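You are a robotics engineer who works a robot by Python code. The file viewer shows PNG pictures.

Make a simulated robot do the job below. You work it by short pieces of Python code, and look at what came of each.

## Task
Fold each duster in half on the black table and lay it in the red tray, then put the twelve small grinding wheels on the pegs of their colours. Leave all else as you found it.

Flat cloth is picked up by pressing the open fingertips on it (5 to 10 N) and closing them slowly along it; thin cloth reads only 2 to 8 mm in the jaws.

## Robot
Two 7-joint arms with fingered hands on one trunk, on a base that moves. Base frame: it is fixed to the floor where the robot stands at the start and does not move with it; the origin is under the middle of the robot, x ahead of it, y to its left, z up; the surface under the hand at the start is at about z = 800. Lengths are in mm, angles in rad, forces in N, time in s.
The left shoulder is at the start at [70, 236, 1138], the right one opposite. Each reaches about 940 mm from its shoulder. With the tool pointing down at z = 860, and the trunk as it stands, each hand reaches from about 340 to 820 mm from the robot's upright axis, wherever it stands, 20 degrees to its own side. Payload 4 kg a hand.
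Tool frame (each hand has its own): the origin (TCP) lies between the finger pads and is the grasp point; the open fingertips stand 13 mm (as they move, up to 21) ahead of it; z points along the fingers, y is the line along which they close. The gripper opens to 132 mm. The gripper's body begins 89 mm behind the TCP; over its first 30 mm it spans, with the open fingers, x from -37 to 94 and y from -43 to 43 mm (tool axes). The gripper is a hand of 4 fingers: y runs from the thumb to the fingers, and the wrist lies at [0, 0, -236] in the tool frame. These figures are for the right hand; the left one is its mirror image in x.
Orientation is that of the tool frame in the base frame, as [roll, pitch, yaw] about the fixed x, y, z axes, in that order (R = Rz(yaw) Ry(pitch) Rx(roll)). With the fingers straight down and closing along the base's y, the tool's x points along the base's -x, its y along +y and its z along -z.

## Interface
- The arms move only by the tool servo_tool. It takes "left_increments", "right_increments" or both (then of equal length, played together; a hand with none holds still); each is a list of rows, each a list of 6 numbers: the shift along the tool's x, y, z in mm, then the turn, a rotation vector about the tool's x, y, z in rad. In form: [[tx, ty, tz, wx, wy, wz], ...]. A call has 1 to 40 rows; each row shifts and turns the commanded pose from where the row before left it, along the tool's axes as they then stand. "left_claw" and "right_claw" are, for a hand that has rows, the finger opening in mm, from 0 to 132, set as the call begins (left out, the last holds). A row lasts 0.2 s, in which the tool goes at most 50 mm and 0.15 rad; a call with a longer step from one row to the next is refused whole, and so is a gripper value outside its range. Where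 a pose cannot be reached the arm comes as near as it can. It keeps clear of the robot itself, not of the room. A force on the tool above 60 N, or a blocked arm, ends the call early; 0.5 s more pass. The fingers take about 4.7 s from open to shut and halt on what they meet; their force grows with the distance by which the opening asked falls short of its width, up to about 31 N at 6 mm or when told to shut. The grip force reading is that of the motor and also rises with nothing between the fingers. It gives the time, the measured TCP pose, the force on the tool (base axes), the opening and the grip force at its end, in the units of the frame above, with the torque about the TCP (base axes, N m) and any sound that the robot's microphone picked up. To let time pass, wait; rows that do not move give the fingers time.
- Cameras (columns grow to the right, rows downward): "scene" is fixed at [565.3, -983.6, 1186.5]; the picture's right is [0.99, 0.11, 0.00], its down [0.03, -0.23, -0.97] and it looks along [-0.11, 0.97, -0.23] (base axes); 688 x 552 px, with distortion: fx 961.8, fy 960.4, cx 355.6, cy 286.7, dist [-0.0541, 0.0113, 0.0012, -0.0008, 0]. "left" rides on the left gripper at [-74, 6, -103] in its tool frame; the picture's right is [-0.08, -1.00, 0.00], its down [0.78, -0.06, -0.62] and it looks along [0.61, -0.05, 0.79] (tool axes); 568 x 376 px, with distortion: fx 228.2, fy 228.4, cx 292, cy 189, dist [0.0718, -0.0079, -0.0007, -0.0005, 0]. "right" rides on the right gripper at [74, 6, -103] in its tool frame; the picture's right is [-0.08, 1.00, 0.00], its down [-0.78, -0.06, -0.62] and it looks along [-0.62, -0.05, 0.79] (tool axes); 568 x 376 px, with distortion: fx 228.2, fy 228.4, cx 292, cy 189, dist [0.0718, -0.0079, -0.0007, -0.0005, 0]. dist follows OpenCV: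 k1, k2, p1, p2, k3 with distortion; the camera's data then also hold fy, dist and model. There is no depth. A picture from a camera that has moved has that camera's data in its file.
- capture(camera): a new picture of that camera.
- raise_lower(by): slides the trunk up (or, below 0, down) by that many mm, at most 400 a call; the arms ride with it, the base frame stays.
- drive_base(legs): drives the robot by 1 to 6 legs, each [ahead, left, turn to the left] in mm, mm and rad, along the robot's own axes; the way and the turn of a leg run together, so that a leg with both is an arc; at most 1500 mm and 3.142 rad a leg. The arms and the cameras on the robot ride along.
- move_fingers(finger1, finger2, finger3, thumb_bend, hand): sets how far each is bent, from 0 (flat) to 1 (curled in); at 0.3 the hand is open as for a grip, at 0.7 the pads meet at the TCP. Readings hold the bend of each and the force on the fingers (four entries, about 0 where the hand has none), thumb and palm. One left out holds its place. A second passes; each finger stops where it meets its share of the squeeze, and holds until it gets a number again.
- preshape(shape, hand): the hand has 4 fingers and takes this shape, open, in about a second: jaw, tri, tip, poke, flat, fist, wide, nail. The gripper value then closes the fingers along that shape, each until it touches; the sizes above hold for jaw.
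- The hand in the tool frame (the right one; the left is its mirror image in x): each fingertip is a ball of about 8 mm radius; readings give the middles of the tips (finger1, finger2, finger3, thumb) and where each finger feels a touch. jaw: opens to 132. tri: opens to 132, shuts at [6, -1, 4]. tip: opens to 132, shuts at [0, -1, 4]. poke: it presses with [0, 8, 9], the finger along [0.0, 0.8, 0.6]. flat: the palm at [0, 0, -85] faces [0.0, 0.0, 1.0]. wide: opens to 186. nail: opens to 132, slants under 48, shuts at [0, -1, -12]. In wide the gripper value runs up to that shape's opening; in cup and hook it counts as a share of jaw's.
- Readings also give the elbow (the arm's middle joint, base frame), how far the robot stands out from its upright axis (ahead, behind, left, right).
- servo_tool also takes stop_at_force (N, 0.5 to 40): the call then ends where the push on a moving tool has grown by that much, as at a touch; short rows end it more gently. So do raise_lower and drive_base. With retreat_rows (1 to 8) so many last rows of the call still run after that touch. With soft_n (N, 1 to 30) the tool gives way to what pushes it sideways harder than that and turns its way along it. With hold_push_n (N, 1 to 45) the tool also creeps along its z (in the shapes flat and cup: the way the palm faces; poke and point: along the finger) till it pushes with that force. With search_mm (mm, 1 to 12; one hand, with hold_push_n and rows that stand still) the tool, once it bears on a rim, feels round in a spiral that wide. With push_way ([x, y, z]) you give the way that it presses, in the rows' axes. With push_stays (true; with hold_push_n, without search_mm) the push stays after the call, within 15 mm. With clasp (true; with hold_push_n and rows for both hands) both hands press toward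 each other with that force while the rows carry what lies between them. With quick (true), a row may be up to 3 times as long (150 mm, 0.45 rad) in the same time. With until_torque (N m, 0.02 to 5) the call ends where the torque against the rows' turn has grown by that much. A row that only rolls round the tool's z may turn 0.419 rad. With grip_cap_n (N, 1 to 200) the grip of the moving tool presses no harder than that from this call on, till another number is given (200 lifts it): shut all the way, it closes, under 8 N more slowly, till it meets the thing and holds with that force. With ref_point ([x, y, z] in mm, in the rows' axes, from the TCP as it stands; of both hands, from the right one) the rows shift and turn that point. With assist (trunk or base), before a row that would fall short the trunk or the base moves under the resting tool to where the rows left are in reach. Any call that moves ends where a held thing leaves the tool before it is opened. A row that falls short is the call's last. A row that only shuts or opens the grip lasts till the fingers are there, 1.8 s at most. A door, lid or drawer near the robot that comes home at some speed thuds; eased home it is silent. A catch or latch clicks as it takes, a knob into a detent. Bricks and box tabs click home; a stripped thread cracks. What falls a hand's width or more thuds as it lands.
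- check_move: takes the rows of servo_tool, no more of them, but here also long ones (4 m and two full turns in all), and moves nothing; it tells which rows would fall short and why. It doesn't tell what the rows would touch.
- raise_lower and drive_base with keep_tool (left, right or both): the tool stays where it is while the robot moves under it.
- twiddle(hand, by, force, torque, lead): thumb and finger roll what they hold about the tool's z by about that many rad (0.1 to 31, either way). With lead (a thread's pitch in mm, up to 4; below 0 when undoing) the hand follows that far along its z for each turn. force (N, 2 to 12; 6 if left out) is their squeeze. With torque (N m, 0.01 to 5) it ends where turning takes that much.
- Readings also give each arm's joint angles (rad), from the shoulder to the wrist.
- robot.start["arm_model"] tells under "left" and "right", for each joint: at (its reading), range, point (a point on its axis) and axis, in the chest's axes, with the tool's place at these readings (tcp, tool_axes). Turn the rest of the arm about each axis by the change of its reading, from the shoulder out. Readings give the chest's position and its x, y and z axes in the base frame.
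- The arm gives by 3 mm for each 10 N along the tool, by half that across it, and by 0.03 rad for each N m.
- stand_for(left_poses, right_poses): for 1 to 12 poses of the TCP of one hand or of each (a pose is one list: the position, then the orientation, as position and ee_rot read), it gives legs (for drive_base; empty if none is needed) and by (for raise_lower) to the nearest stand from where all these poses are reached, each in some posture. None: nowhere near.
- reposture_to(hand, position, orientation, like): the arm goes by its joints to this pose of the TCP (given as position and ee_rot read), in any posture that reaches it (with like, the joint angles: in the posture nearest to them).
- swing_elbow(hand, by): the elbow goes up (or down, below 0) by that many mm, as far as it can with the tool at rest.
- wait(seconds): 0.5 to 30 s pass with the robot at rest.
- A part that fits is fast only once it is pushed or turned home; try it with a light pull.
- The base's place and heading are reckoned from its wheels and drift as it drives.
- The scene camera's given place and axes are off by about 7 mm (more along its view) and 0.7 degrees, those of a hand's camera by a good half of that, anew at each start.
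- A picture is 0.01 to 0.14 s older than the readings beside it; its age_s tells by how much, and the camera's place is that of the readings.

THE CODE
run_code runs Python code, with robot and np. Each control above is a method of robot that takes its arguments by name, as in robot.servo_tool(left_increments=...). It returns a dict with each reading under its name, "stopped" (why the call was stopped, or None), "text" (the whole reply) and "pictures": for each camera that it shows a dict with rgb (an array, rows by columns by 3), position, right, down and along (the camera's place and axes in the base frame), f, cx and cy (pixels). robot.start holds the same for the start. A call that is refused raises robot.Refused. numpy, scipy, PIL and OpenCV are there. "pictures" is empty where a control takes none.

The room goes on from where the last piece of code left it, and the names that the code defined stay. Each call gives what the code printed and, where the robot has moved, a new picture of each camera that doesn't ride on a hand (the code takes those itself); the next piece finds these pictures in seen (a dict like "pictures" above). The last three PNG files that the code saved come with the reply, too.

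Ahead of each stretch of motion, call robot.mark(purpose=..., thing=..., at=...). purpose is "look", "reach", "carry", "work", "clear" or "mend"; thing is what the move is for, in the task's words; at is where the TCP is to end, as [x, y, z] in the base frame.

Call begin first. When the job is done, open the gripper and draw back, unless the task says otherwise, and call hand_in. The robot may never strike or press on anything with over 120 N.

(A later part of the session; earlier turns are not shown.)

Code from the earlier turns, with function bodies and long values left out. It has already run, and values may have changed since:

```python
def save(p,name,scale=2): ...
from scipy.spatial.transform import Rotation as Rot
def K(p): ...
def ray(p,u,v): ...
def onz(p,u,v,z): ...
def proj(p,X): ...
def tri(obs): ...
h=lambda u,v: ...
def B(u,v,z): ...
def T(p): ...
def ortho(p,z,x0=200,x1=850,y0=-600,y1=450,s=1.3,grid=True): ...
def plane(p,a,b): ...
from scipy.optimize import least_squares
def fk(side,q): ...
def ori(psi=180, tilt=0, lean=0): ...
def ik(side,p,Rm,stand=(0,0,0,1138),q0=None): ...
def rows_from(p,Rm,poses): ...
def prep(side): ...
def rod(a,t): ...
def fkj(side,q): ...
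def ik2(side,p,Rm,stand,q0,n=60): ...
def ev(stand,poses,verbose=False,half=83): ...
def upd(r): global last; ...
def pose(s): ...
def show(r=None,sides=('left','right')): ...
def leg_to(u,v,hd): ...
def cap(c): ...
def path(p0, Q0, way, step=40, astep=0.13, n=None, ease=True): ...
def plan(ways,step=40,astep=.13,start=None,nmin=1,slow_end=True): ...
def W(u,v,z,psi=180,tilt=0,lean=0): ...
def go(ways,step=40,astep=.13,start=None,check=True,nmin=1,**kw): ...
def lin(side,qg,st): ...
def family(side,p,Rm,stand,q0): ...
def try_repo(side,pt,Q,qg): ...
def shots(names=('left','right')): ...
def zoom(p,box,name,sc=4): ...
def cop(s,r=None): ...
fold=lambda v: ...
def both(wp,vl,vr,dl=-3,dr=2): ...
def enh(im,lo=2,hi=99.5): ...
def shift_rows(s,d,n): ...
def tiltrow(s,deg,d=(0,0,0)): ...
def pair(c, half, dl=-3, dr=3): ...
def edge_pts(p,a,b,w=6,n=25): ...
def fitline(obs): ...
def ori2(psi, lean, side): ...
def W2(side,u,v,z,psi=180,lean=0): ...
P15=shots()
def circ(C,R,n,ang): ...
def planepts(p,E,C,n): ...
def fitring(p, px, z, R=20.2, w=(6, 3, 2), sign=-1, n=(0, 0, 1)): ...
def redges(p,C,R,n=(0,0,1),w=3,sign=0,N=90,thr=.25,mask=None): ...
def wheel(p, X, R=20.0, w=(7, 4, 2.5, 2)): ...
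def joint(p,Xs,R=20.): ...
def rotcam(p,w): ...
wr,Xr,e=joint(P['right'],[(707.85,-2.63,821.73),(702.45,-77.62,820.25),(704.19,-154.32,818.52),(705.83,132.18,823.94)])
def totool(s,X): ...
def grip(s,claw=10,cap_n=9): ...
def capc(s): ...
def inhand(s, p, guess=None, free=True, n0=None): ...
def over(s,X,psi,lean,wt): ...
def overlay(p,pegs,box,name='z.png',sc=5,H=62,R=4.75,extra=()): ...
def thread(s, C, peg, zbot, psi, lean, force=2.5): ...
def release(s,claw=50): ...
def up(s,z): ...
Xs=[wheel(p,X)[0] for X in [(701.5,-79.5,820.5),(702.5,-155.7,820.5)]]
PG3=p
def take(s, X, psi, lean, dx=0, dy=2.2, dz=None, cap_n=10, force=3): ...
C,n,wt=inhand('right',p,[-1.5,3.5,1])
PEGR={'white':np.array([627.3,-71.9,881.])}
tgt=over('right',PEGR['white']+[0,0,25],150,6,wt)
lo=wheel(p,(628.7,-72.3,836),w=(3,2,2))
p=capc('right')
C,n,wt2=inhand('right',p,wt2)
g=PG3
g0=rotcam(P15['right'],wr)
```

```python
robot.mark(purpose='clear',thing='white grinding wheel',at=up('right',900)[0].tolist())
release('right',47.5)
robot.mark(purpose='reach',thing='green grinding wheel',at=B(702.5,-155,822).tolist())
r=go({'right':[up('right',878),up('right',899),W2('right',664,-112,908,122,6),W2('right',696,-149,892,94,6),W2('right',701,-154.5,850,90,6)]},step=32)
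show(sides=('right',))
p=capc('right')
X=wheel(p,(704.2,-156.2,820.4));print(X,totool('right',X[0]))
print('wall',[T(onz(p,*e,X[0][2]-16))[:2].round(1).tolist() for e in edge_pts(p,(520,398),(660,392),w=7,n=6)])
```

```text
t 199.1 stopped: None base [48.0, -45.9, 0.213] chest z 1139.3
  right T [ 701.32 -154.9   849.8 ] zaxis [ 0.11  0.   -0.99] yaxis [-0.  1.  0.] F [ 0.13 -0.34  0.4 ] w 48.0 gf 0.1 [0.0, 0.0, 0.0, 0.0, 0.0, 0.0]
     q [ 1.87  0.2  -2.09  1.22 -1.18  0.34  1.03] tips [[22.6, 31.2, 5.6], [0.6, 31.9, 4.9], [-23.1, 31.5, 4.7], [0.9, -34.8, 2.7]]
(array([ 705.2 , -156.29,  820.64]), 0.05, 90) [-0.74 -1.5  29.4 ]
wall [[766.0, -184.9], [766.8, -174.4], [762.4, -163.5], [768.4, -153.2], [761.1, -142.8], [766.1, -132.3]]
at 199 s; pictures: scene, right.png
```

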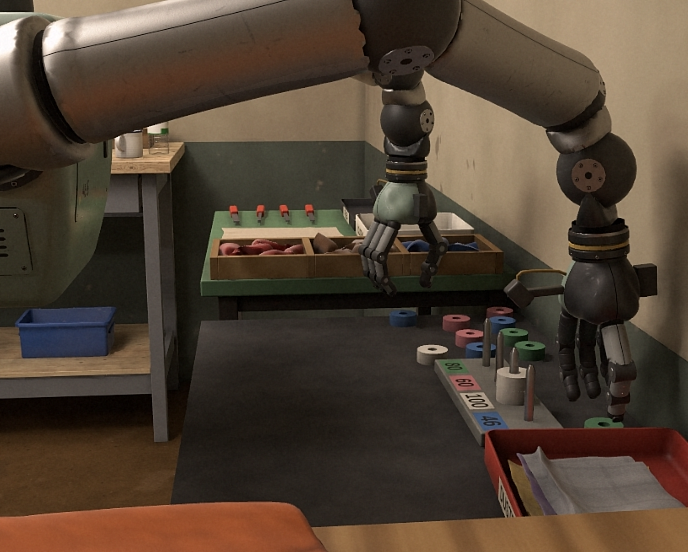

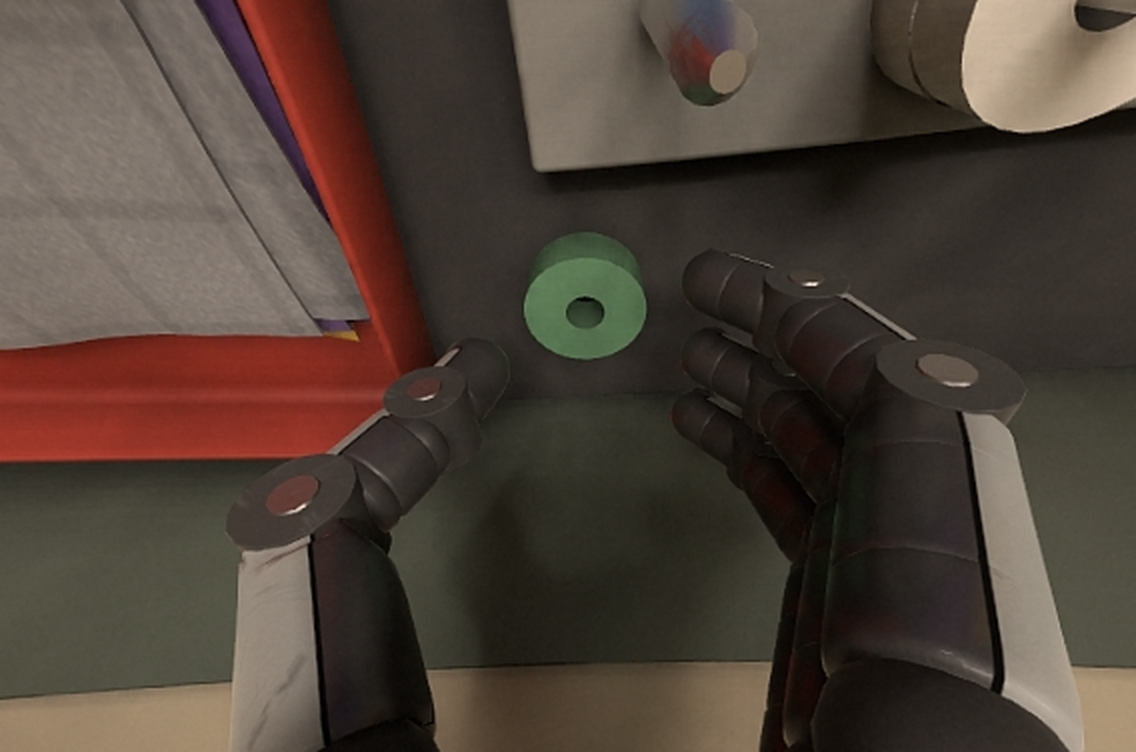

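```python
take('right',X[0],90,6,dx=-1.8,dy=-2.2,force=2.5)
p=capc('right');C,n,wt=inhand('right',p,[-1.5,3.,1])
PEGR['green']=np.array([627.3,53.,881.5])
tgt=over('right',PEGR['green']+[0,0,25],125,6,wt);print(T(tgt[0]))
robot.mark(purpose='carry',thing='green grinding wheel',at=(tgt[0]-[0,0,69]).tolist())
r=go({'right':[W2('right',703,-152,850,90,6),W2('right',695,-125,892,94,6),W2('right',668,-40,914,108,6),W2('right',640,25,912,120,6),tgt]},step=38)
show(sides=('right',))
p=capc('right');C,n,wt2=inhand('right',p,wt)
overlay(p,[(627.3,53,821.5),(627.3,-9.5,821.5)],(150,30,350,190),sc=5,H=60)
```

```text
grip [ 703.49 -153.83  821.3 ] 29.7 [0.6, 6.1, 0.4, 0.0, 7.2, 0.0] [ 0.35 -0.28  1.  ]
wheel T [ 705.17 -149.67  821.24] tool [-1.68  4.15  0.24] tilt deg (u,v) [-0.3  2.3] res 0.05
[628.29  48.63 906.56]
t 204.3 stopped: None base [47.9, -45.9, 0.213] chest z 1139.3
  right T [628.79  48.83 905.9 ] zaxis [ 0.09  0.06 -0.99] yaxis [-0.57  0.82 -0.  ] F [ 0.33 -0.38  0.3 ] w 29.0 gf 10.4 [0.7, 6.3, 0.7, 0.1, 7.3, 0.0]
     q [ 1.98 -0.17 -2.01  1.15 -1.18  0.5   0.76] tips [[22.8, 17.5, 3.3], [0.7, 28.2, 6.5], [-22.6, 16.0, 3.4], [0.7, -24.6, 2.8]]
wheel T [628.52  53.2  905.29] tool [-2.19  3.74  0.84] tilt deg (u,v) [-1.99  1.14] res 0.04
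at 204 s; pictures: scene, right.png, z.png
```

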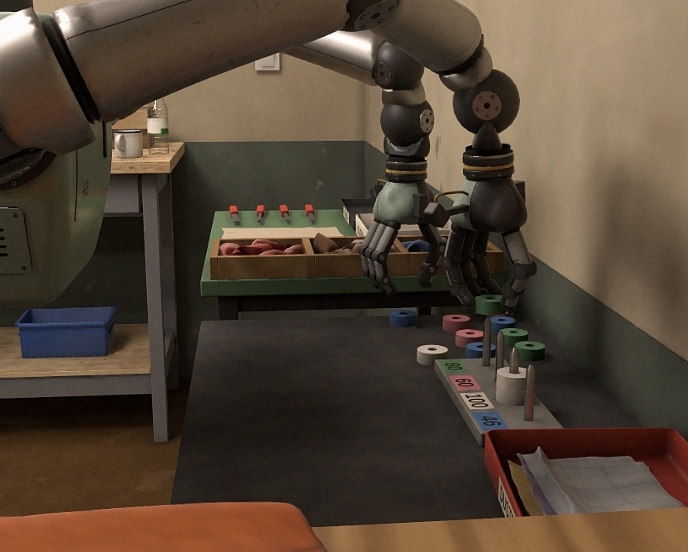

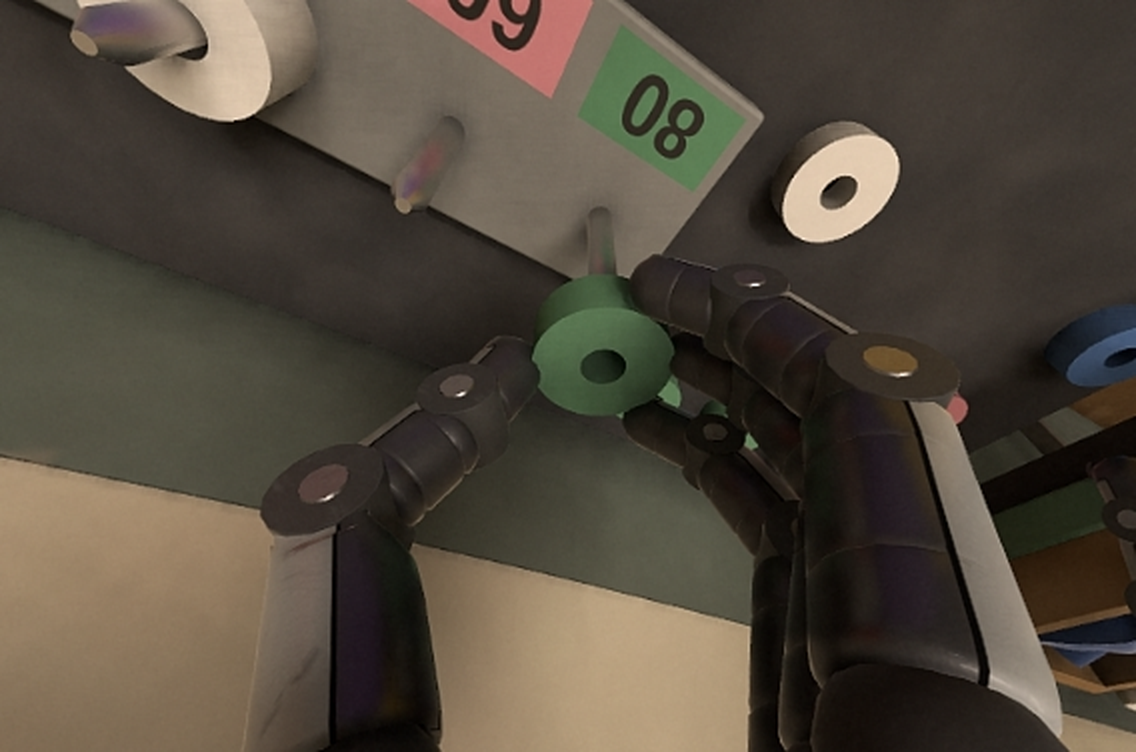

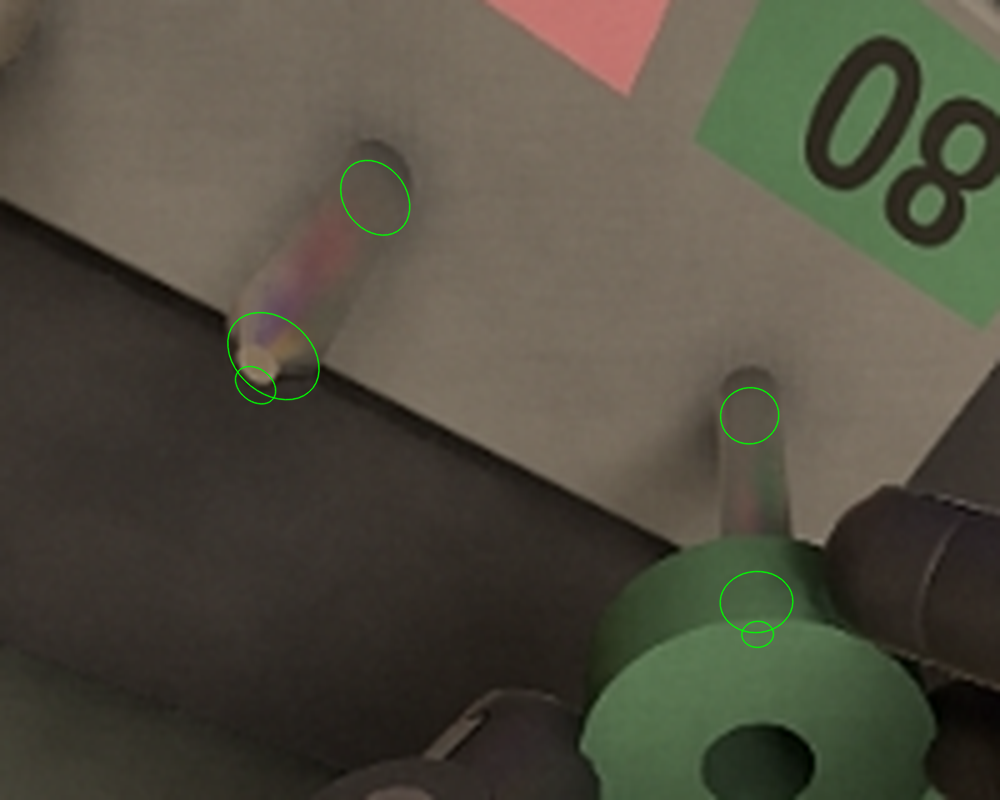

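```python
PV={'green':93.75,'pink':31.25,'white':-31.25,'blue':-93.75}
def boardfit(p,obs,x0,H=60.,wz=None):
    # obs: (colour, height over the board, native px); returns peg tops and up direction in table frame
    def pts(a,c,hh): return a[:3]+Rot.from_rotvec(a[3:6]).as_matrix()@np.array([0,PV[c],hh])
    def res(a):
        out=[proj(p,B(*pts(a,c,hh)))[0]-px for c,hh,px in obs]
        return np.r_[np.concatenate(out),a[3:6]/.012*.5,[(a[2]-wz)/1.5*.5] if wz else []]
    f=least_squares(res,np.r_[x0,0,0,0]);a=f.x
    print('board',a[:3].round(1),'rot',np.degrees(a[3:]).round(2),'res',f.fun[:2*len(obs)].round(1))
    return {c:(pts(a,c,0),pts(a,c,H)) for c in PV}
w1=wheel(p,T(onz(p,*h(838,192),821)),w=(3,2,2));print(w1)
zp=lambda x,y,box,sc:(box[0]+(x+.5)/sc-.5,box[1]+(y+.5)/sc-.5)
bx=(150,30)
bf=boardfit(p,[('pink',60,zp(257,365,bx,5)),('pink',0,zp(376,178,bx,5)),('green',0,zp(750,395,bx,5)),('white',60,h(84,43))],(627,-41,821),wz=w1[0][2])
print(bf)
```

```text
(array([571.42, 126.34, 819.54]), 0.04, 90)
board [625.5 -41.7 819.8] rot [-0.31  0.49  0.15] res [ 0.1 -0.3 -0.2 -0.1  0.1  0.3  0.   0.1]
{'green': (array([625.29,  52.05, 819.34]), array([625.8 ,  52.37, 879.34])), 'pink': (array([625.46, -10.45, 819.68]), array([625.97, -10.12, 879.68])), 'white': (array([625.63, -72.94, 820.01]), array([626.14, -72.62, 880.01])), 'blue': (array([ 625.79, -135.44,  820.35]), array([ 626.3 , -135.12,  880.34]))}
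at 204 s; pictures: none, as the robot has not moved
```

```python
r=thread('right',C,bf['green'][1]-[.2,.1,0],bf['green'][0][2]+.6,125,6)
show(sides=('right',))
p=capc('right');C,n,wt2=inhand('right',p,wt2)
```

```text
t 207.7 stopped: None base [48.0, -45.9, 0.213] chest z 1139.3
  right T [625.67  48.07 836.4 ] zaxis [ 0.09  0.06 -0.99] yaxis [-0.58  0.82 -0.  ] F [ 0.62 -0.44  1.9 ] w 29.0 gf 9.7 [1.0, 6.4, 0.7, 0.0, 7.8, 0.1]
     q [ 1.86 -0.16 -2.04  1.17 -1.11  0.39  0.78] tips [[22.8, 17.5, 3.3], [0.7, 28.2, 6.5], [-22.6, 16.0, 3.4], [0.7, -24.6, 2.8]]
wheel T [625.25  52.53 836.23] tool [-2.2   3.89  0.4 ] tilt deg (u,v) [-1.06  1.34] res 0.07
at 208 s; pictures: scene, right.png
```

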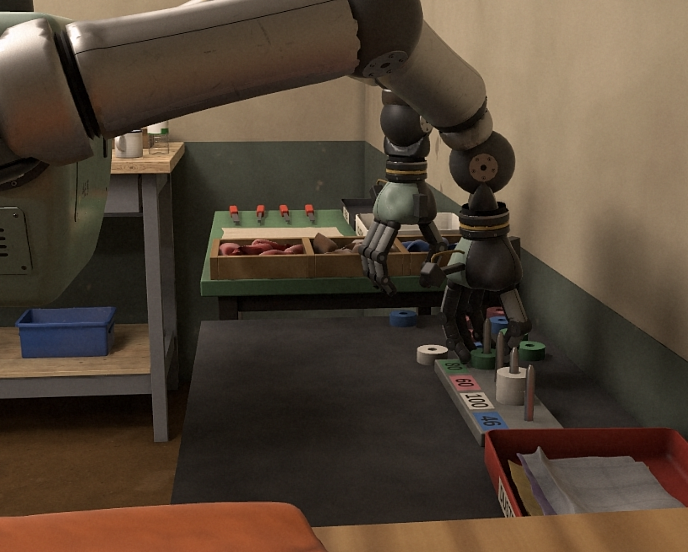

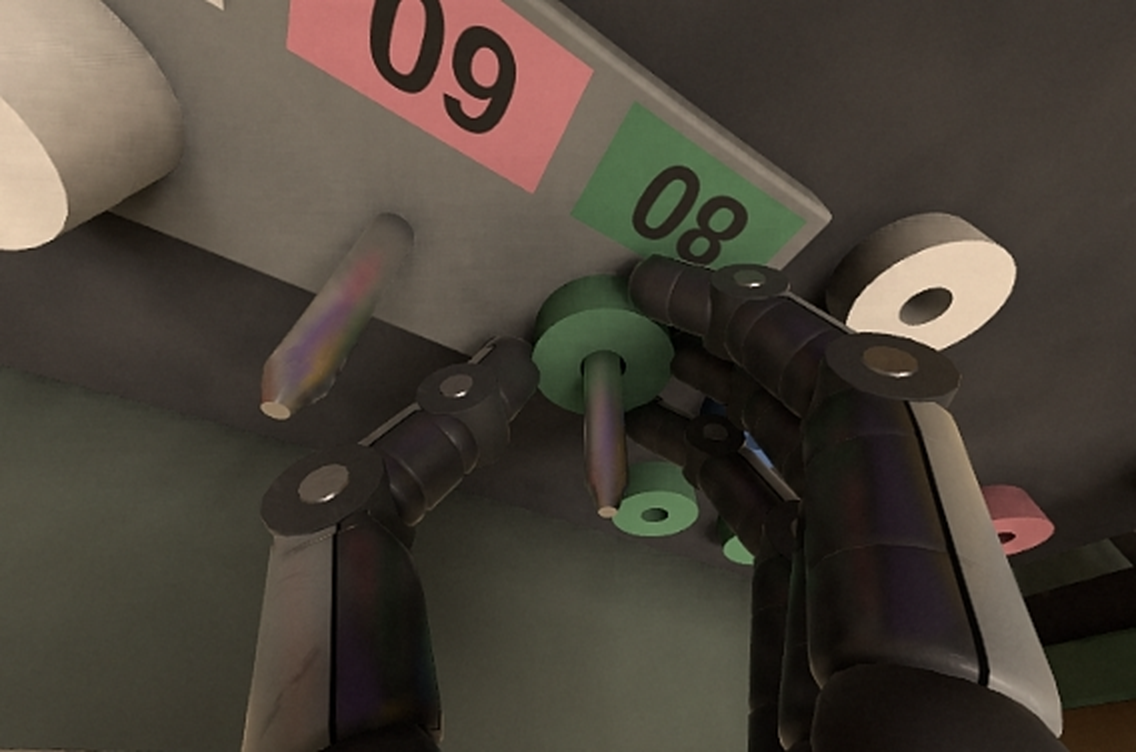

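```python
robot.mark(purpose='clear',thing='green grinding wheel',at=up('right',899)[0].tolist())
release('right',50)
robot.mark(purpose='reach',thing='white grinding wheel',at=B(573,125,818).tolist())
r=go({'right':[up('right',872),up('right',898),W2('right',603,82,906,137,3),W2('right',577,119,888,148,0),W2('right',573,125,846,150,0)]},step=32)
show(sides=('right',))
p=capc('right')
X=wheel(p,w1[0]);print(X,totool('right',X[0]))
```

```text
right hand would fall short: row 6 (row 6: joint 2, 5 at its end (1 is at the shoulder); short by 19.0 mm and 0.035 rad; no clear posture reaches the last pose from here; it does with the base 100.0 mm ahead and 0.0 to the left; it does with the tool turned by [0.227, 0.122, 0.0] rad about the base axes; with assist the robot looks for a place from which the rows are in reach)
right fingertips at the last pose, as now bent (base frame): [[497.0, 229.0, 841.0], [502.0, 252.0, 841.0], [511.0, 273.0, 841.0], [568.0, 231.0, 842.0]]
Traceback (most recent call last):
  File "code87", line 4, in <module>
    r=go({'right':[up('right',872),up('right',898),W2('right',603,82,906,137,3),W2('right',577,119,888,148,0),W2('right',573,125,846,150,0)]},step=32)
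  File "code9", line 34, in go
    if 'fall short' in c['text'] and 'would fall short' in c['text']: print(c['text']);raise RuntimeError('short')
                                                                                       ^^^^^^^^^^^^^^^^^^^^^^^^^^^
RuntimeError: short
at 209 s; pictures: scene
```

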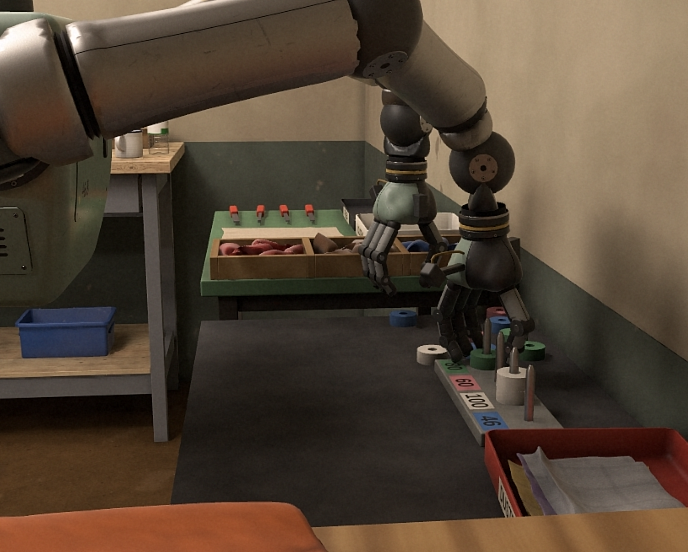

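```python
def chk(s,poses):
    pp,Q=pose(s);rows=rows_from(pp,Q,poses)
    t=robot.check_move(**{s+'_increments':rows})['text'];return t.split('\n')[0][:260]
show()
for psi,lean in [(180,0),(195,0),(210,0),(195,4)]:
    print(psi,lean,chk('left',[W2('left',556,296,900,198,0),W2('left',618,-149,900,psi,lean),W2('left',618,-149,828,psi,lean)]))
for nm,a in [('white1',(565,112,813,205,0)),('blue3',(631,117,813,200,0)),('green2',(697,116,816,265,6)),('green1',(693,181,816,270,6)),('blue2',(692,245,816,270,6)),('pink2',(700,301,816,270,8))]:
    print(nm,chk('left',[W2('left',556,296,900,198,0),W2('left',a[0],a[1],900,*a[3:]),W2('left',*a)]))
```

```text
t 209.2 stopped: None base [47.9, -45.9, 0.213] chest z 1139.3
  left T [556.28 295.91 866.8 ] zaxis [ 0. -0. -1.] yaxis [-0.95 -0.31  0.  ] F [0.31 0.04 0.1 ] w 48.4 gf 0.1 [0.0, 0.1, 0.0, 0.0, 0.0, 0.0]
     q [ 2.19  0.89 -2.32  1.81 -1.23  0.3  -0.42] tips [[-23.3, 32.6, 4.4], [0.0, 33.2, 5.0], [23.1, 33.0, 5.6], [0.0, -34.1, 3.8]]
  right T [625.55  47.99 836.2 ] zaxis [ 0.09  0.06 -0.99] yaxis [-0.58  0.82 -0.  ] F [ 0.23 -0.36  0.8 ] w 49.9 gf 0.0 [0.1, 0.0, 0.0, 0.0, 0.0, 0.0]
     q [ 1.86 -0.16 -2.04  1.17 -1.11  0.39  0.78] tips [[22.6, 33.2, 4.7], [0.4, 33.9, 5.8], [-22.8, 32.2, 5.5], [0.2, -34.9, 4.0]]
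180 0 left hand would fall short: row 2, 3 (row 2: the arm would meet the other arm; short by 261.0 mm and 0.175 rad; the last pose is in reach with the trunk moved by 100.0 mm; with assist the robot looks for a place from which the rows are in reach)
195 0 left hand would fall short: row 2, 3 (row 2: the arm would meet the other arm; short by 261.0 mm and 0.035 rad; the last pose is in reach with the trunk moved by 100.0 mm; with assist the robot looks for a place from which the rows are in reach)
210 0 left hand would fall short: row 2, 3 (row 2: the arm would meet the other arm; short by 261.0 mm and 0.122 rad; the last pose is in reach with the trunk moved by 100.0 mm; with assist the robot looks for a place from which the rows are in reach)
195 4 left hand would fall short: row 2, 3 (row 2: the arm would meet the other arm; short by 254.0 mm and 0.052 rad; the last pose is in reach with the trunk moved by -150.0 mm; with assist the robot looks for a place from which the rows are in reach)
white1 left hand would fall short: row 3 (row 3: the arm would meet the other arm; short by 63.0 mm and 0.0 rad; the last pose is in reach with the trunk moved by 50.0 mm; with assist the robot looks for a place from which the rows are in reach)
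blue3 left hand would fall short: row 2, 3 (row 2: the arm would meet the other arm; short by 6.0 mm and 0.0 rad; the last pose is in reach with the trunk moved by -100.0 mm; with assist the robot looks for a place from which the rows are in reach)
green2 every row is in reach
green1 every row is in reach
blue2 every row is in reach
pink2 every row is in reach
at 209 s; pictures: scene
```

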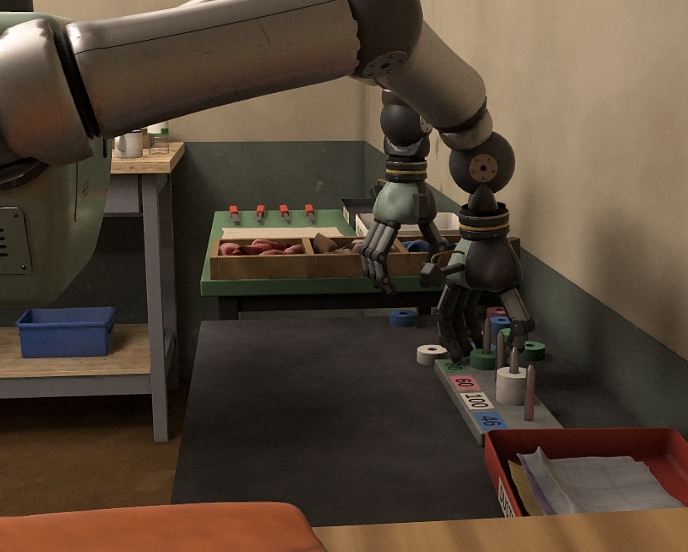

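```python
pl=capc('left')
for z in (860,897):
    print(z,[T(onz(pl,*h(*e),z))[:2].round(0).tolist() for e in [(365,2),(765,192),(602,2),(810,115),(660,18),(1000,190),(1100,150),(885,150),(830,220),(1134,350)]])
s=cap('scene');zoom(s,(180,190,560,380),'z.png',3)
for X in [(527,385,918),(527,365,918),(556,357,860),(556,370,897)]: print(X,proj(s,B(*X)))
```

```text
860 [[491.0, 350.0], [578.0, 352.0], [530.0, 367.0], [577.0, 367.0], [541.0, 369.0], [625.0, 370.0], [637.0, 383.0], [596.0, 368.0], [596.0, 352.0], [695.0, 352.0]]
897 [[503.0, 355.0], [561.0, 356.0], [529.0, 366.0], [560.0, 367.0], [536.0, 368.0], [592.0, 369.0], [600.0, 377.0], [573.0, 367.0], [573.0, 356.0], [639.0, 357.0]]
(527, 385, 918) [[375.67 237.92]]
(527, 365, 918) [[377.24 240.24]]
(556, 357, 860) [[396.3  277.72]]
(556, 370, 897) [[395.35 252.64]]
at 209 s; pictures: left.png, z.png
```

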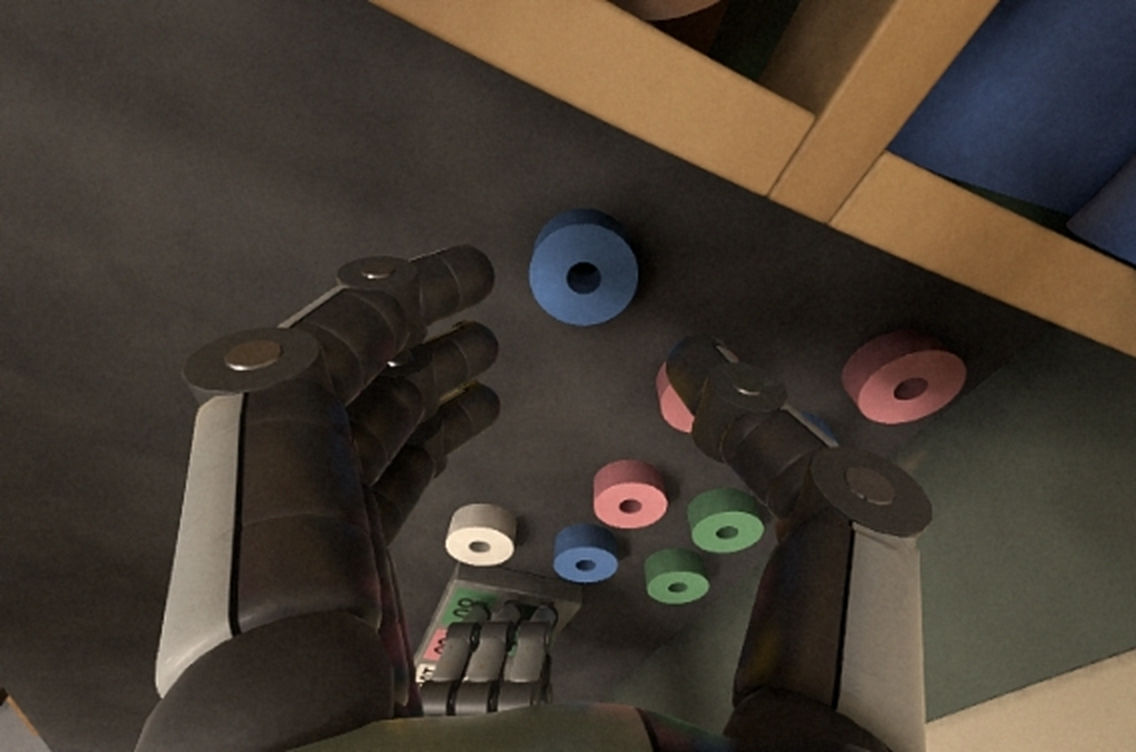

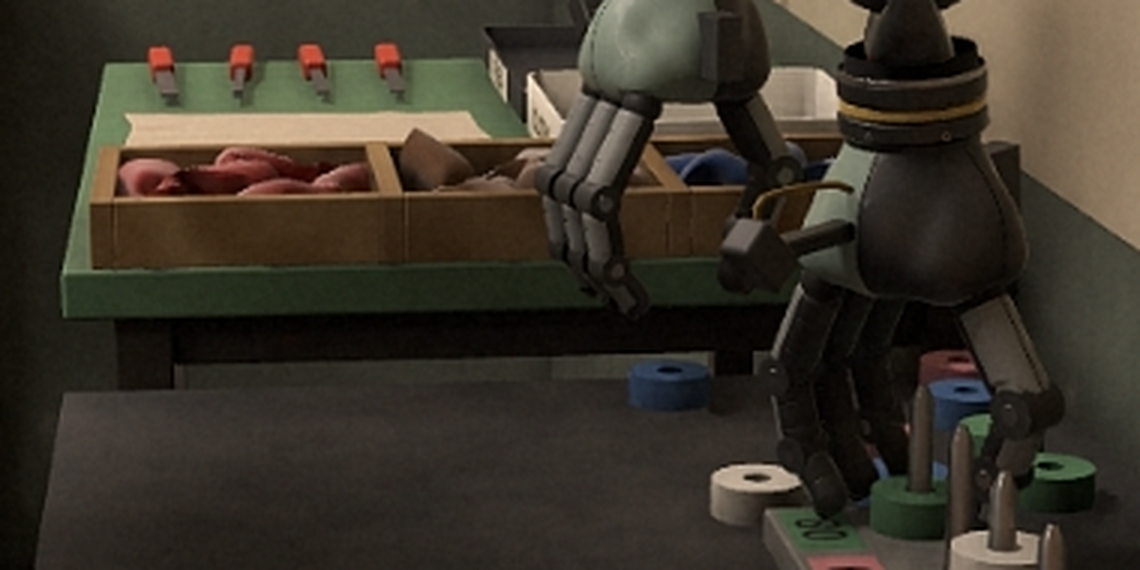

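```python
Xb=wheel(pl,(555.6,296.3,814.3));print(Xb)
robot.mark(purpose='clear',thing='green grinding wheel',at=B(450,-380,960).tolist())
r=go({'right':[up('right',872),up('right',900),W2('right',600,-20,935,123,5),W2('right',520,-220,955,118,2),W2('right',450,-380,960,112,0)],
      'left':[W2('left',556,296.2,838,198,0)]},step=42)
show()
p=capc('left');X=wheel(p,Xb[0]);print(X,totool('left',X[0]))
for psi,lean in [(180,0),(195,0),(210,0)]:
    print(psi,lean,chk('left',[W2('left',556,296,900,198,0),W2('left',618,-149,900,psi,lean),W2('left',618,-149,828,psi,lean)]))
```

```text
(array([555.84, 296.08, 814.04]), 0.04, 90)
t 212.3 stopped: None base [48.0, -45.9, 0.213] chest z 1139.3
  left T [556.15 295.32 838.4 ] zaxis [ 0. -0. -1.] yaxis [-0.95 -0.31  0.  ] F [ 0.39 -0.08 -0.2 ] w 48.4 gf 0.1 [0.1, 0.0, 0.0, 0.0, 0.0, 0.0]
     q [ 2.08  0.91 -2.26  1.8  -1.23  0.24 -0.44] tips [[-23.3, 32.6, 4.4], [0.0, 33.2, 5.0], [23.1, 33.0, 5.6], [0.0, -34.1, 3.8]]
  right T [ 449.64 -379.89  960.5 ] zaxis [-0.  0. -1.] yaxis [-0.37  0.93  0.  ] F [ 0.2  -0.04  0.5 ] w 50.2 gf 0.1 [0.0, 0.1, 0.0, 0.1, 0.0, 0.0]
     q [ 2.53  1.05 -2.28  2.21 -1.45  0.44  0.64] tips [[22.6, 33.2, 4.7], [-0.2, 33.5, 5.0], [-22.7, 32.8, 5.3], [0.2, -34.9, 4.0]]
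(array([555.95, 295.84, 813.89]), 0.05, 87) [-0.61  0.03 24.51]
180 0 every row is in reach
195 0 every row is in reach
210 0 every row is in reach
at 212 s; pictures: scene, left.png
```

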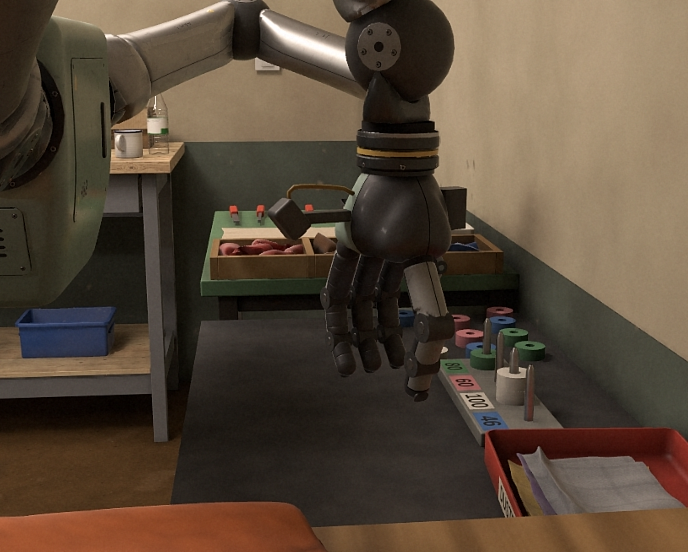

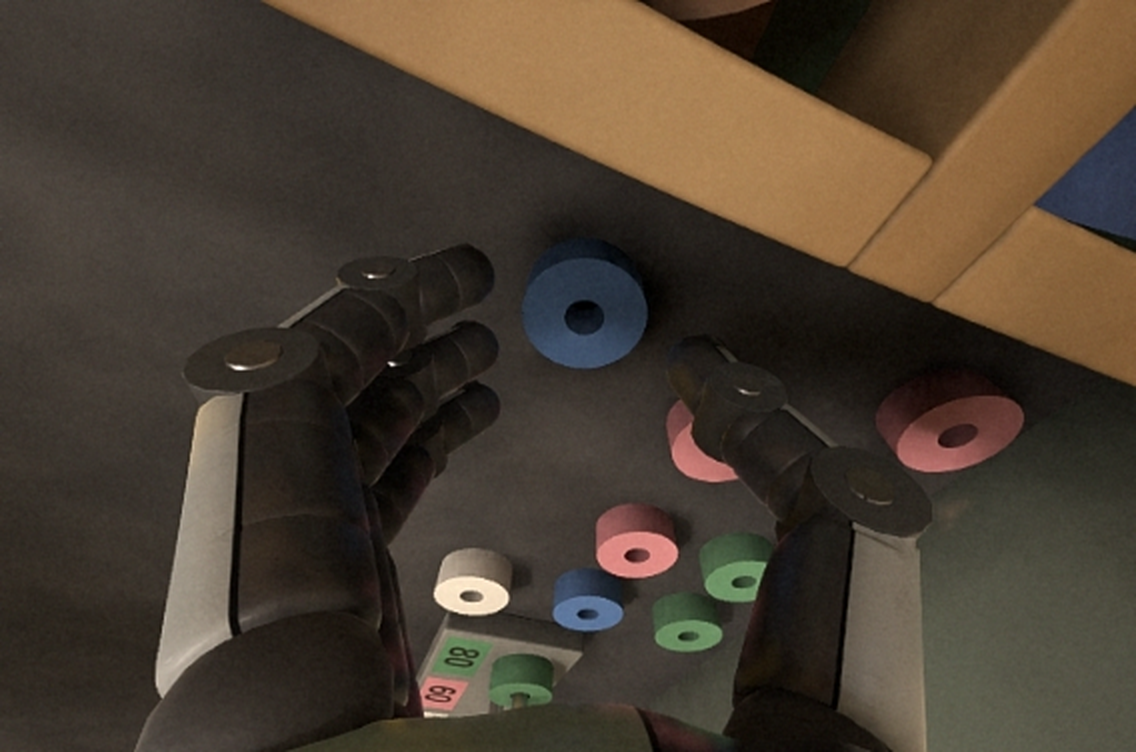

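```python
take('left',X[0],198,0,dx=0,dy=1.5,dz=.3,force=2.5)
p=capc('left');C,n,wt=inhand('left',p,[0,2.,0])
tgt=over('left',np.array([619,-147,905.]),192,0,wt);print(T(tgt[0]))
robot.mark(purpose='carry',thing='blue grinding wheel',at=(tgt[0]-[0,0,72]).tolist())
r=go({'left':[W2('left',557,292,845,198,0),W2('left',565,235,895,197,0),W2('left',590,60,918,195,0),W2('left',612,-100,914,193,0),tgt]},step=42)
show(sides=('left',))
p=capc('left');C,n,wt2=inhand('left',p,wt)
overlay(p,[(619,-147,816),(619,-84.5,816)],(200,10,400,190),sc=5,H=60)
```

```text
STOP stopped in row 4 (left hand): the force on the tool changed by as much as was asked; the commanded pose now lies on the row's line, as far along as the tool got
t 214.2 stopped: stopped in row 4 (left hand): the force on the tool changed by as much as was asked; the commanded pose now lies on the row's line, as far along as the tool got base [47.9, -45.9, 0.213] chest z 1139.3
  left T [556.93 296.08 815.6 ] zaxis [-0.  0. -1.] yaxis [-0.95 -0.31  0.  ] F [0.26 0.25 0.2 ] w 48.6 gf 0.1 [0.0, 0.0, 0.0, 0.0, 0.0, 0.1]
     q [ 2.03  0.9  -2.27  1.78 -1.2   0.2  -0.44] tips [[-23.3, 32.6, 4.4], [0.0, 33.2, 5.0], [22.5, 33.2, 4.6], [0.0, -34.1, 3.8]]
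Traceback (most recent call last):
  File "code91", line 1, in <module>
    take('left',X[0],198,0,dx=0,dy=1.5,dz=.3,force=2.5)
    ~~~~^^^^^^^^^^^^^^^^^^^^^^^^^^^^^^^^^^^^^^^^^^^^^^^
  File "code80", line 7, in take
    if r['stopped']: show(sides=(s,));raise RuntimeError('touched')
                                      ^^^^^^^^^^^^^^^^^^^^^^^^^^^^^
RuntimeError: touched
at 214 s; pictures: scene
```

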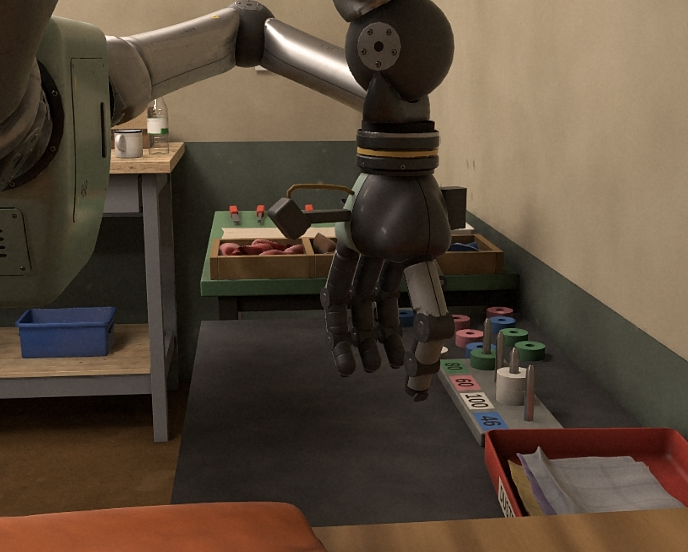

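```python
r=grip('left',10,10);show(sides=('left',));print(r['left_touch'] if 'left_touch' in r else None)
f=r['left_finger forces'];assert f[4]>2 and sum(f[:3])>2
p=capc('left');C,n,wt=inhand('left',p,[0,2.,2])
tgt=over('left',np.array([619,-147,904.]),192,0,wt);print(T(tgt[0]))
robot.mark(purpose='carry',thing='blue grinding wheel',at=(tgt[0]-[0,0,72]).tolist())
r=go({'left':[W2('left',557,292,845,198,0),W2('left',565,235,895,197,0),W2('left',590,60,918,195,0),W2('left',612,-100,914,193,0),tgt]},step=42)
show(sides=('left',))
p=capc('left');C,n,wt2=inhand('left',p,wt)
overlay(p,[(619,-147,816),(619,-84.5,816)],(200,10,400,190),sc=5,H=60)
```

```text
t 215.7 stopped: None base [48.0, -45.9, 0.213] chest z 1139.3
  left T [557.01 295.96 815.8 ] zaxis [-0.  0. -1.] yaxis [-0.95 -0.31 -0.  ] F [ 0.51 -0.01  0.6 ] w 29.3 gf 10.4 [1.2, 7.1, 0.0, 0.0, 8.7, 0.1]
     q [ 2.03  0.9  -2.27  1.78 -1.2   0.2  -0.44] tips [[-22.7, 19.9, 4.2], [0.0, 28.0, 5.5], [23.0, 17.4, 4.2], [0.7, -24.3, 2.9]]
[[-18.3, 15.1, 4.1], [-1.7, 22.9, 5.8], None, [-0.6, -17.8, 3.9]]
wheel T [553.99 295.6  814.81] tool [-0.58  2.98  0.99] tilt deg (u,v) [-1.83 -0.53] res 0.05
[ 622.04 -146.95  904.99]
t 218.7 stopped: None base [47.9, -45.9, 0.213] chest z 1139.9
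  left T [ 622.87 -146.91  904.9 ] zaxis [-0. -0. -1.] yaxis [-0.98 -0.21  0.  ] F [ 0.38  0.33 -0.3 ] w 29.3 gf 9.8 [1.3, 6.7, 0.1, 0.0, 8.5, 0.0]
     q [ 1.97 -0.25 -2.07  1.01 -1.26  0.64 -0.1 ] tips [[-22.7, 19.9, 4.2], [0.0, 28.0, 5.5], [23.0, 17.4, 4.2], [0.7, -24.3, 2.9]]
wheel T [ 619.83 -147.25  903.83] tool [-0.32  3.04  1.08] tilt deg (u,v) [-1.95 -0.74] res 0.04
at 219 s; pictures: scene, left.png, z.png
```

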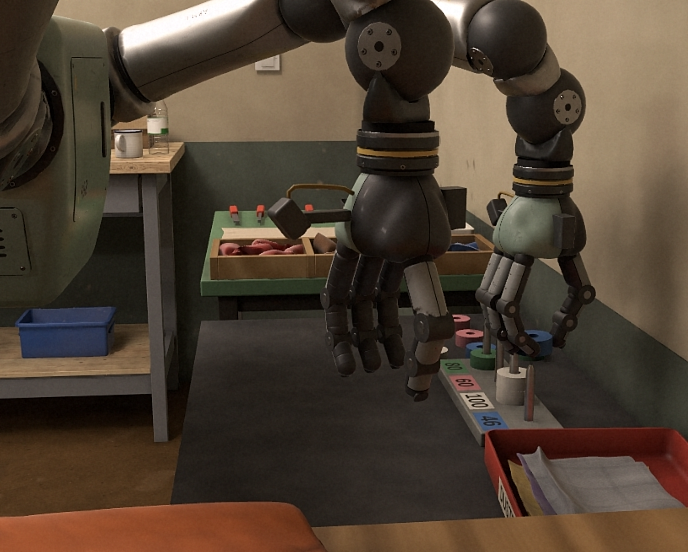

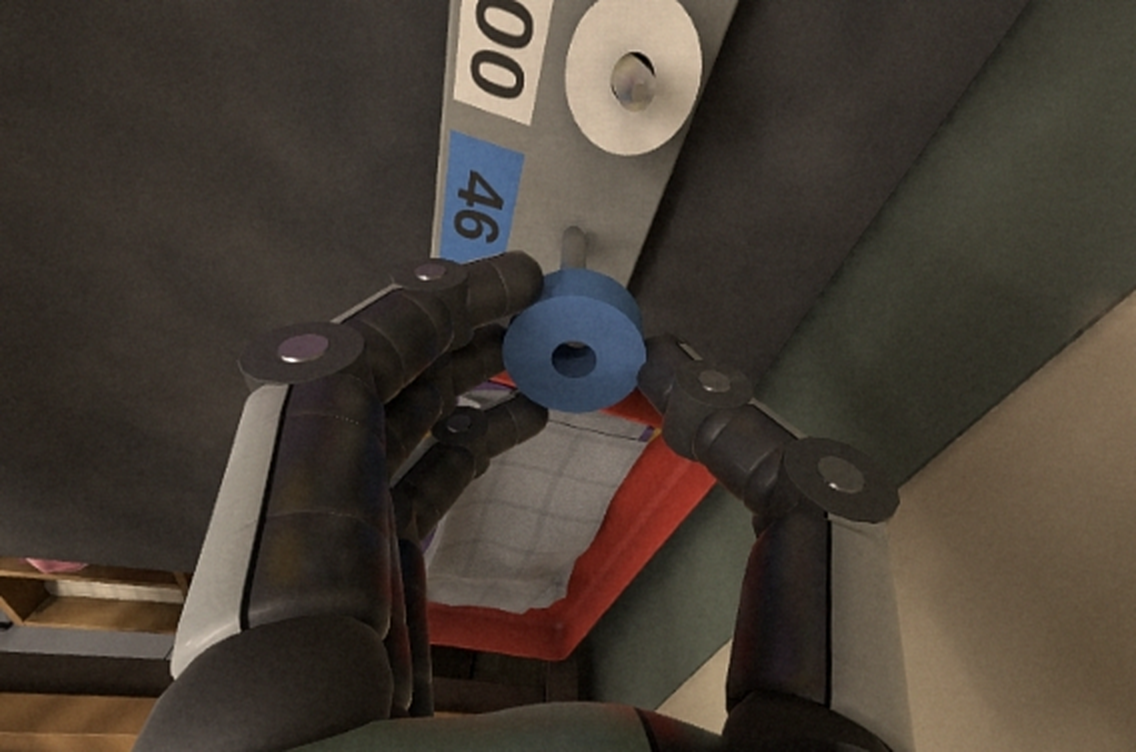

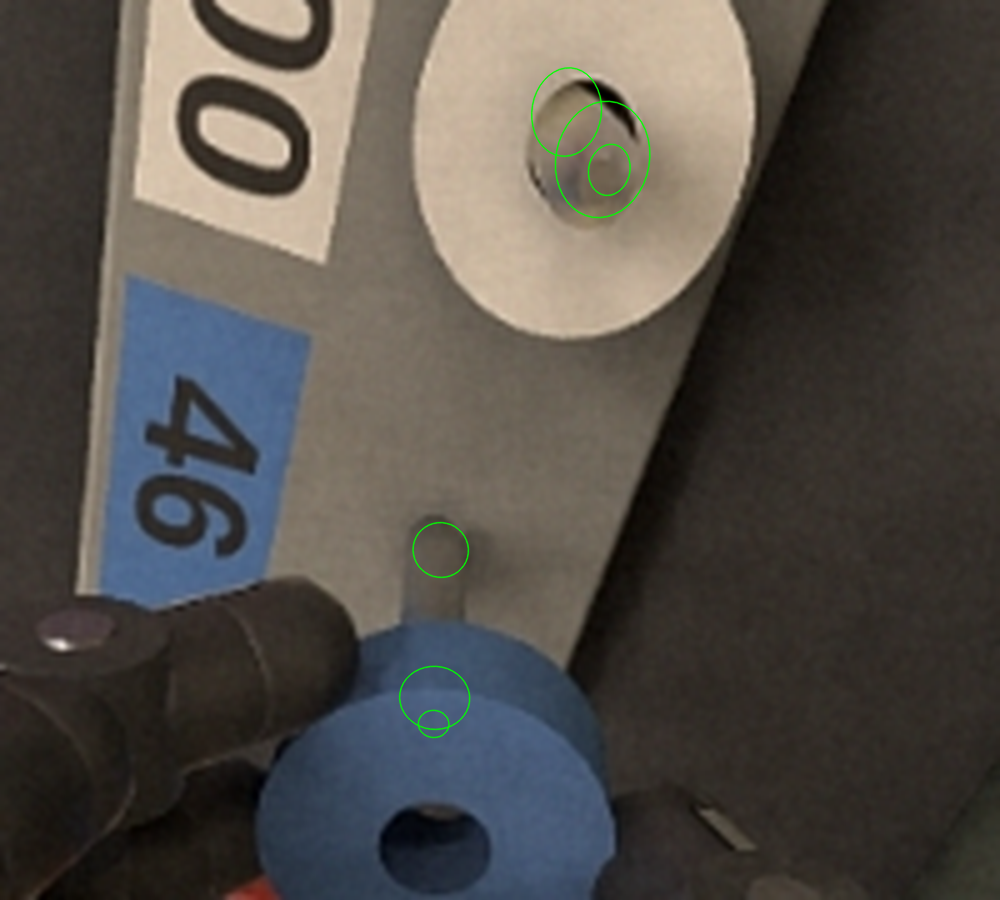

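```python
ws=wheel(p,(619,-85,848),w=(4,3,2,2));print(ws)
bx=(200,10)
zoom(p,(290,15,345,70),'z.png',14)
bf=boardfit(p,[('white',60,zp(597,180,bx,5)),('white',32,zp(579,143,bx,5)),('blue',0,zp(436,542,bx,5))],(619,-53,816),wz=ws[0][2]-32)
print(bf['blue'])
```

```text
(array([619.34, -85.73, 843.99]), 0.05, 72)
board [619. -54. 812.] rot [ 0.58 -0.01 -0.32] res [ 0.2 -0.2 -0.3  0.2  0.1  0. ]
(array([ 618.46, -147.7 ,  811.09]), array([ 618.46, -148.31,  871.09]))
at 219 s; pictures: z.png
```

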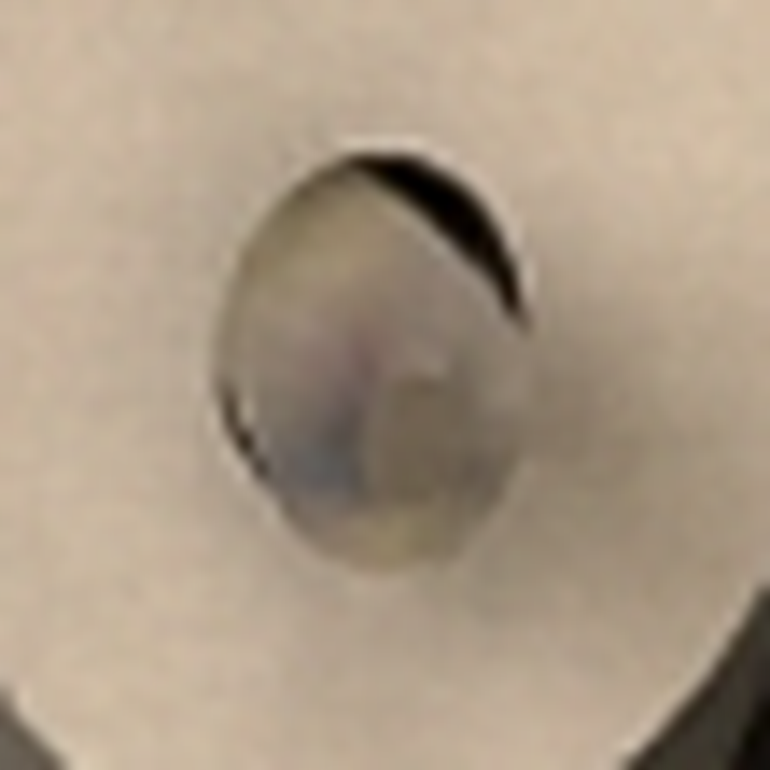

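```python
r=thread('left',C,(618.5,-148.1,871.5),812.6,192,0)
show(sides=('left',))
p=capc('left');C,n,wt2=inhand('left',p,wt2)
```

```text
t 222.8 stopped: None base [47.9, -45.9, 0.213] chest z 1138.9
  left T [ 621.86 -147.82  829.4 ] zaxis [-0. -0. -1.] yaxis [-0.98 -0.2   0.  ] F [-0.61 -0.48 -0.1 ] w 28.6 gf 10.0 [1.2, 7.4, 0.0, 0.1, 7.9, 0.0]
     q [ 1.85 -0.25 -2.13  1.03 -1.15  0.55 -0.05] tips [[-23.8, 19.3, 3.7], [-0.1, 27.0, 5.6], [23.0, 17.4, 4.2], [-0.2, -23.3, 3.8]]
wheel T [ 619.45 -147.84  828.44] tool [-0.48  2.36  0.96] tilt deg (u,v) [-0.8   0.15] res 0.05
at 223 s; pictures: scene, left.png
```

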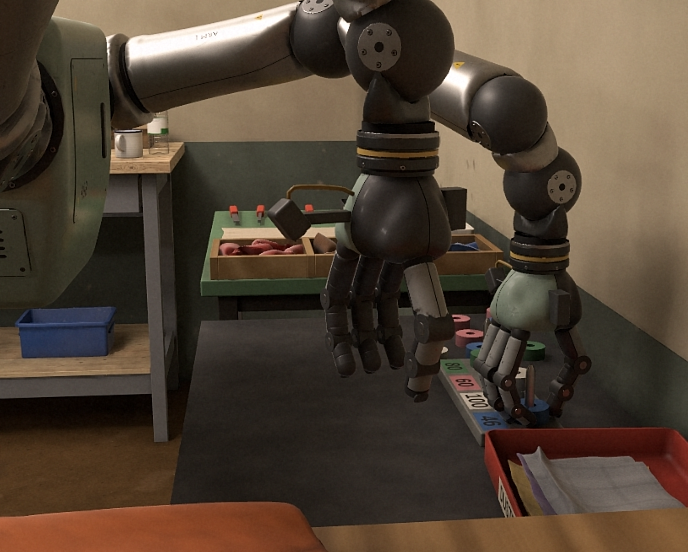

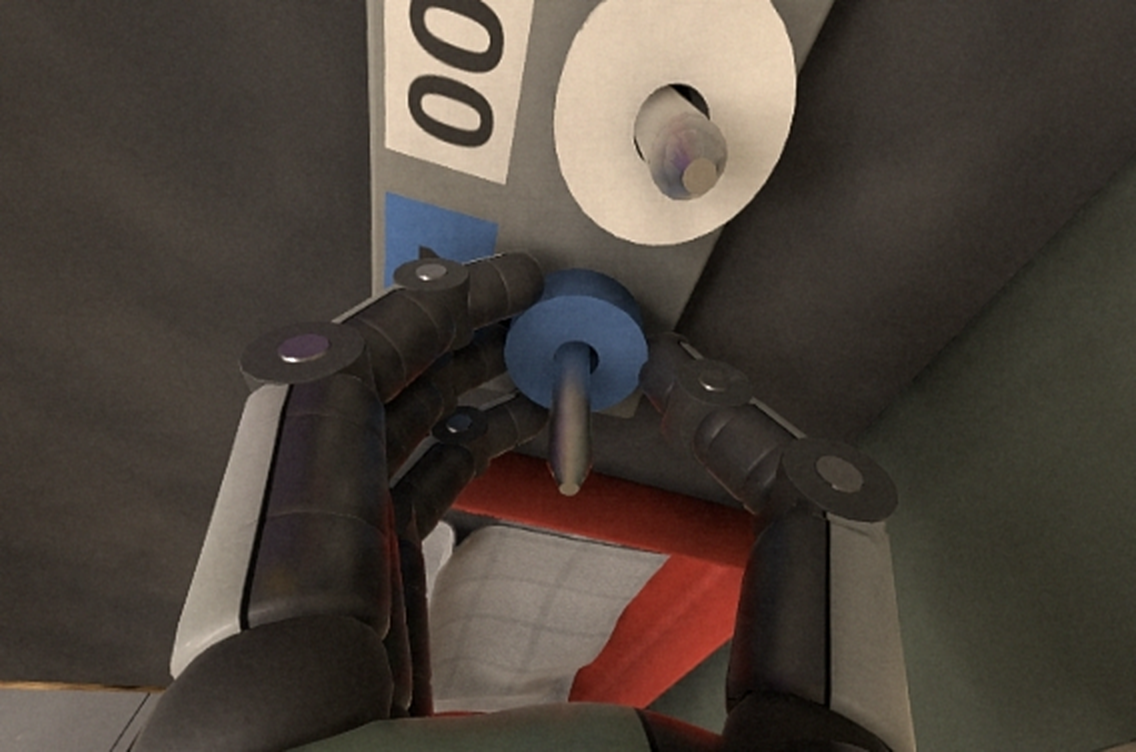

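```python
robot.mark(purpose='clear',thing='blue grinding wheel',at=up('left',893)[0].tolist())
release('left',48)
robot.mark(purpose='reach',thing='white grinding wheel',at=B(564,112,817).tolist())
r=go({'left':[up('left',865),up('left',893),W2('left',606,-70,908,194,0),W2('left',575,70,902,197,0),W2('left',564.5,108,878,198,0),W2('left',564,112,842,198,0)]},step=40)
show(sides=('left',))
p=capc('left');X=wheel(p,(565,112,814));print(X,totool('left',X[0]))
print(wheel(p,(631,117,814)),wheel(p,(631,181,814)))
```

```text
t 227.1 stopped: None base [47.9, -45.9, 0.213] chest z 1139.2
  left T [562.5  113.53 842.7 ] zaxis [ 0.    0.01 -1.  ] yaxis [-0.95 -0.31 -0.  ] F [0.24 0.15 0.  ] w 48.0 gf 0.1 [0.0, 0.1, 0.1, 0.0, 0.0, 0.0]
     q [ 2.    0.52 -2.12  1.82 -1.17  0.27 -0.01] tips [[-23.7, 32.1, 6.2], [-0.5, 31.9, 4.9], [22.6, 32.5, 5.1], [-0.2, -33.5, 4.0]]
(array([564.33, 111.09, 813.92]), 0.05, 89) [ 3.09 -0.92 28.76]
(array([631.13, 116.22, 813.06]), 0.05, 56) (array([630.83, 180.32, 813.34]), 0.04, 90)
at 227 s; pictures: scene, left.png
```

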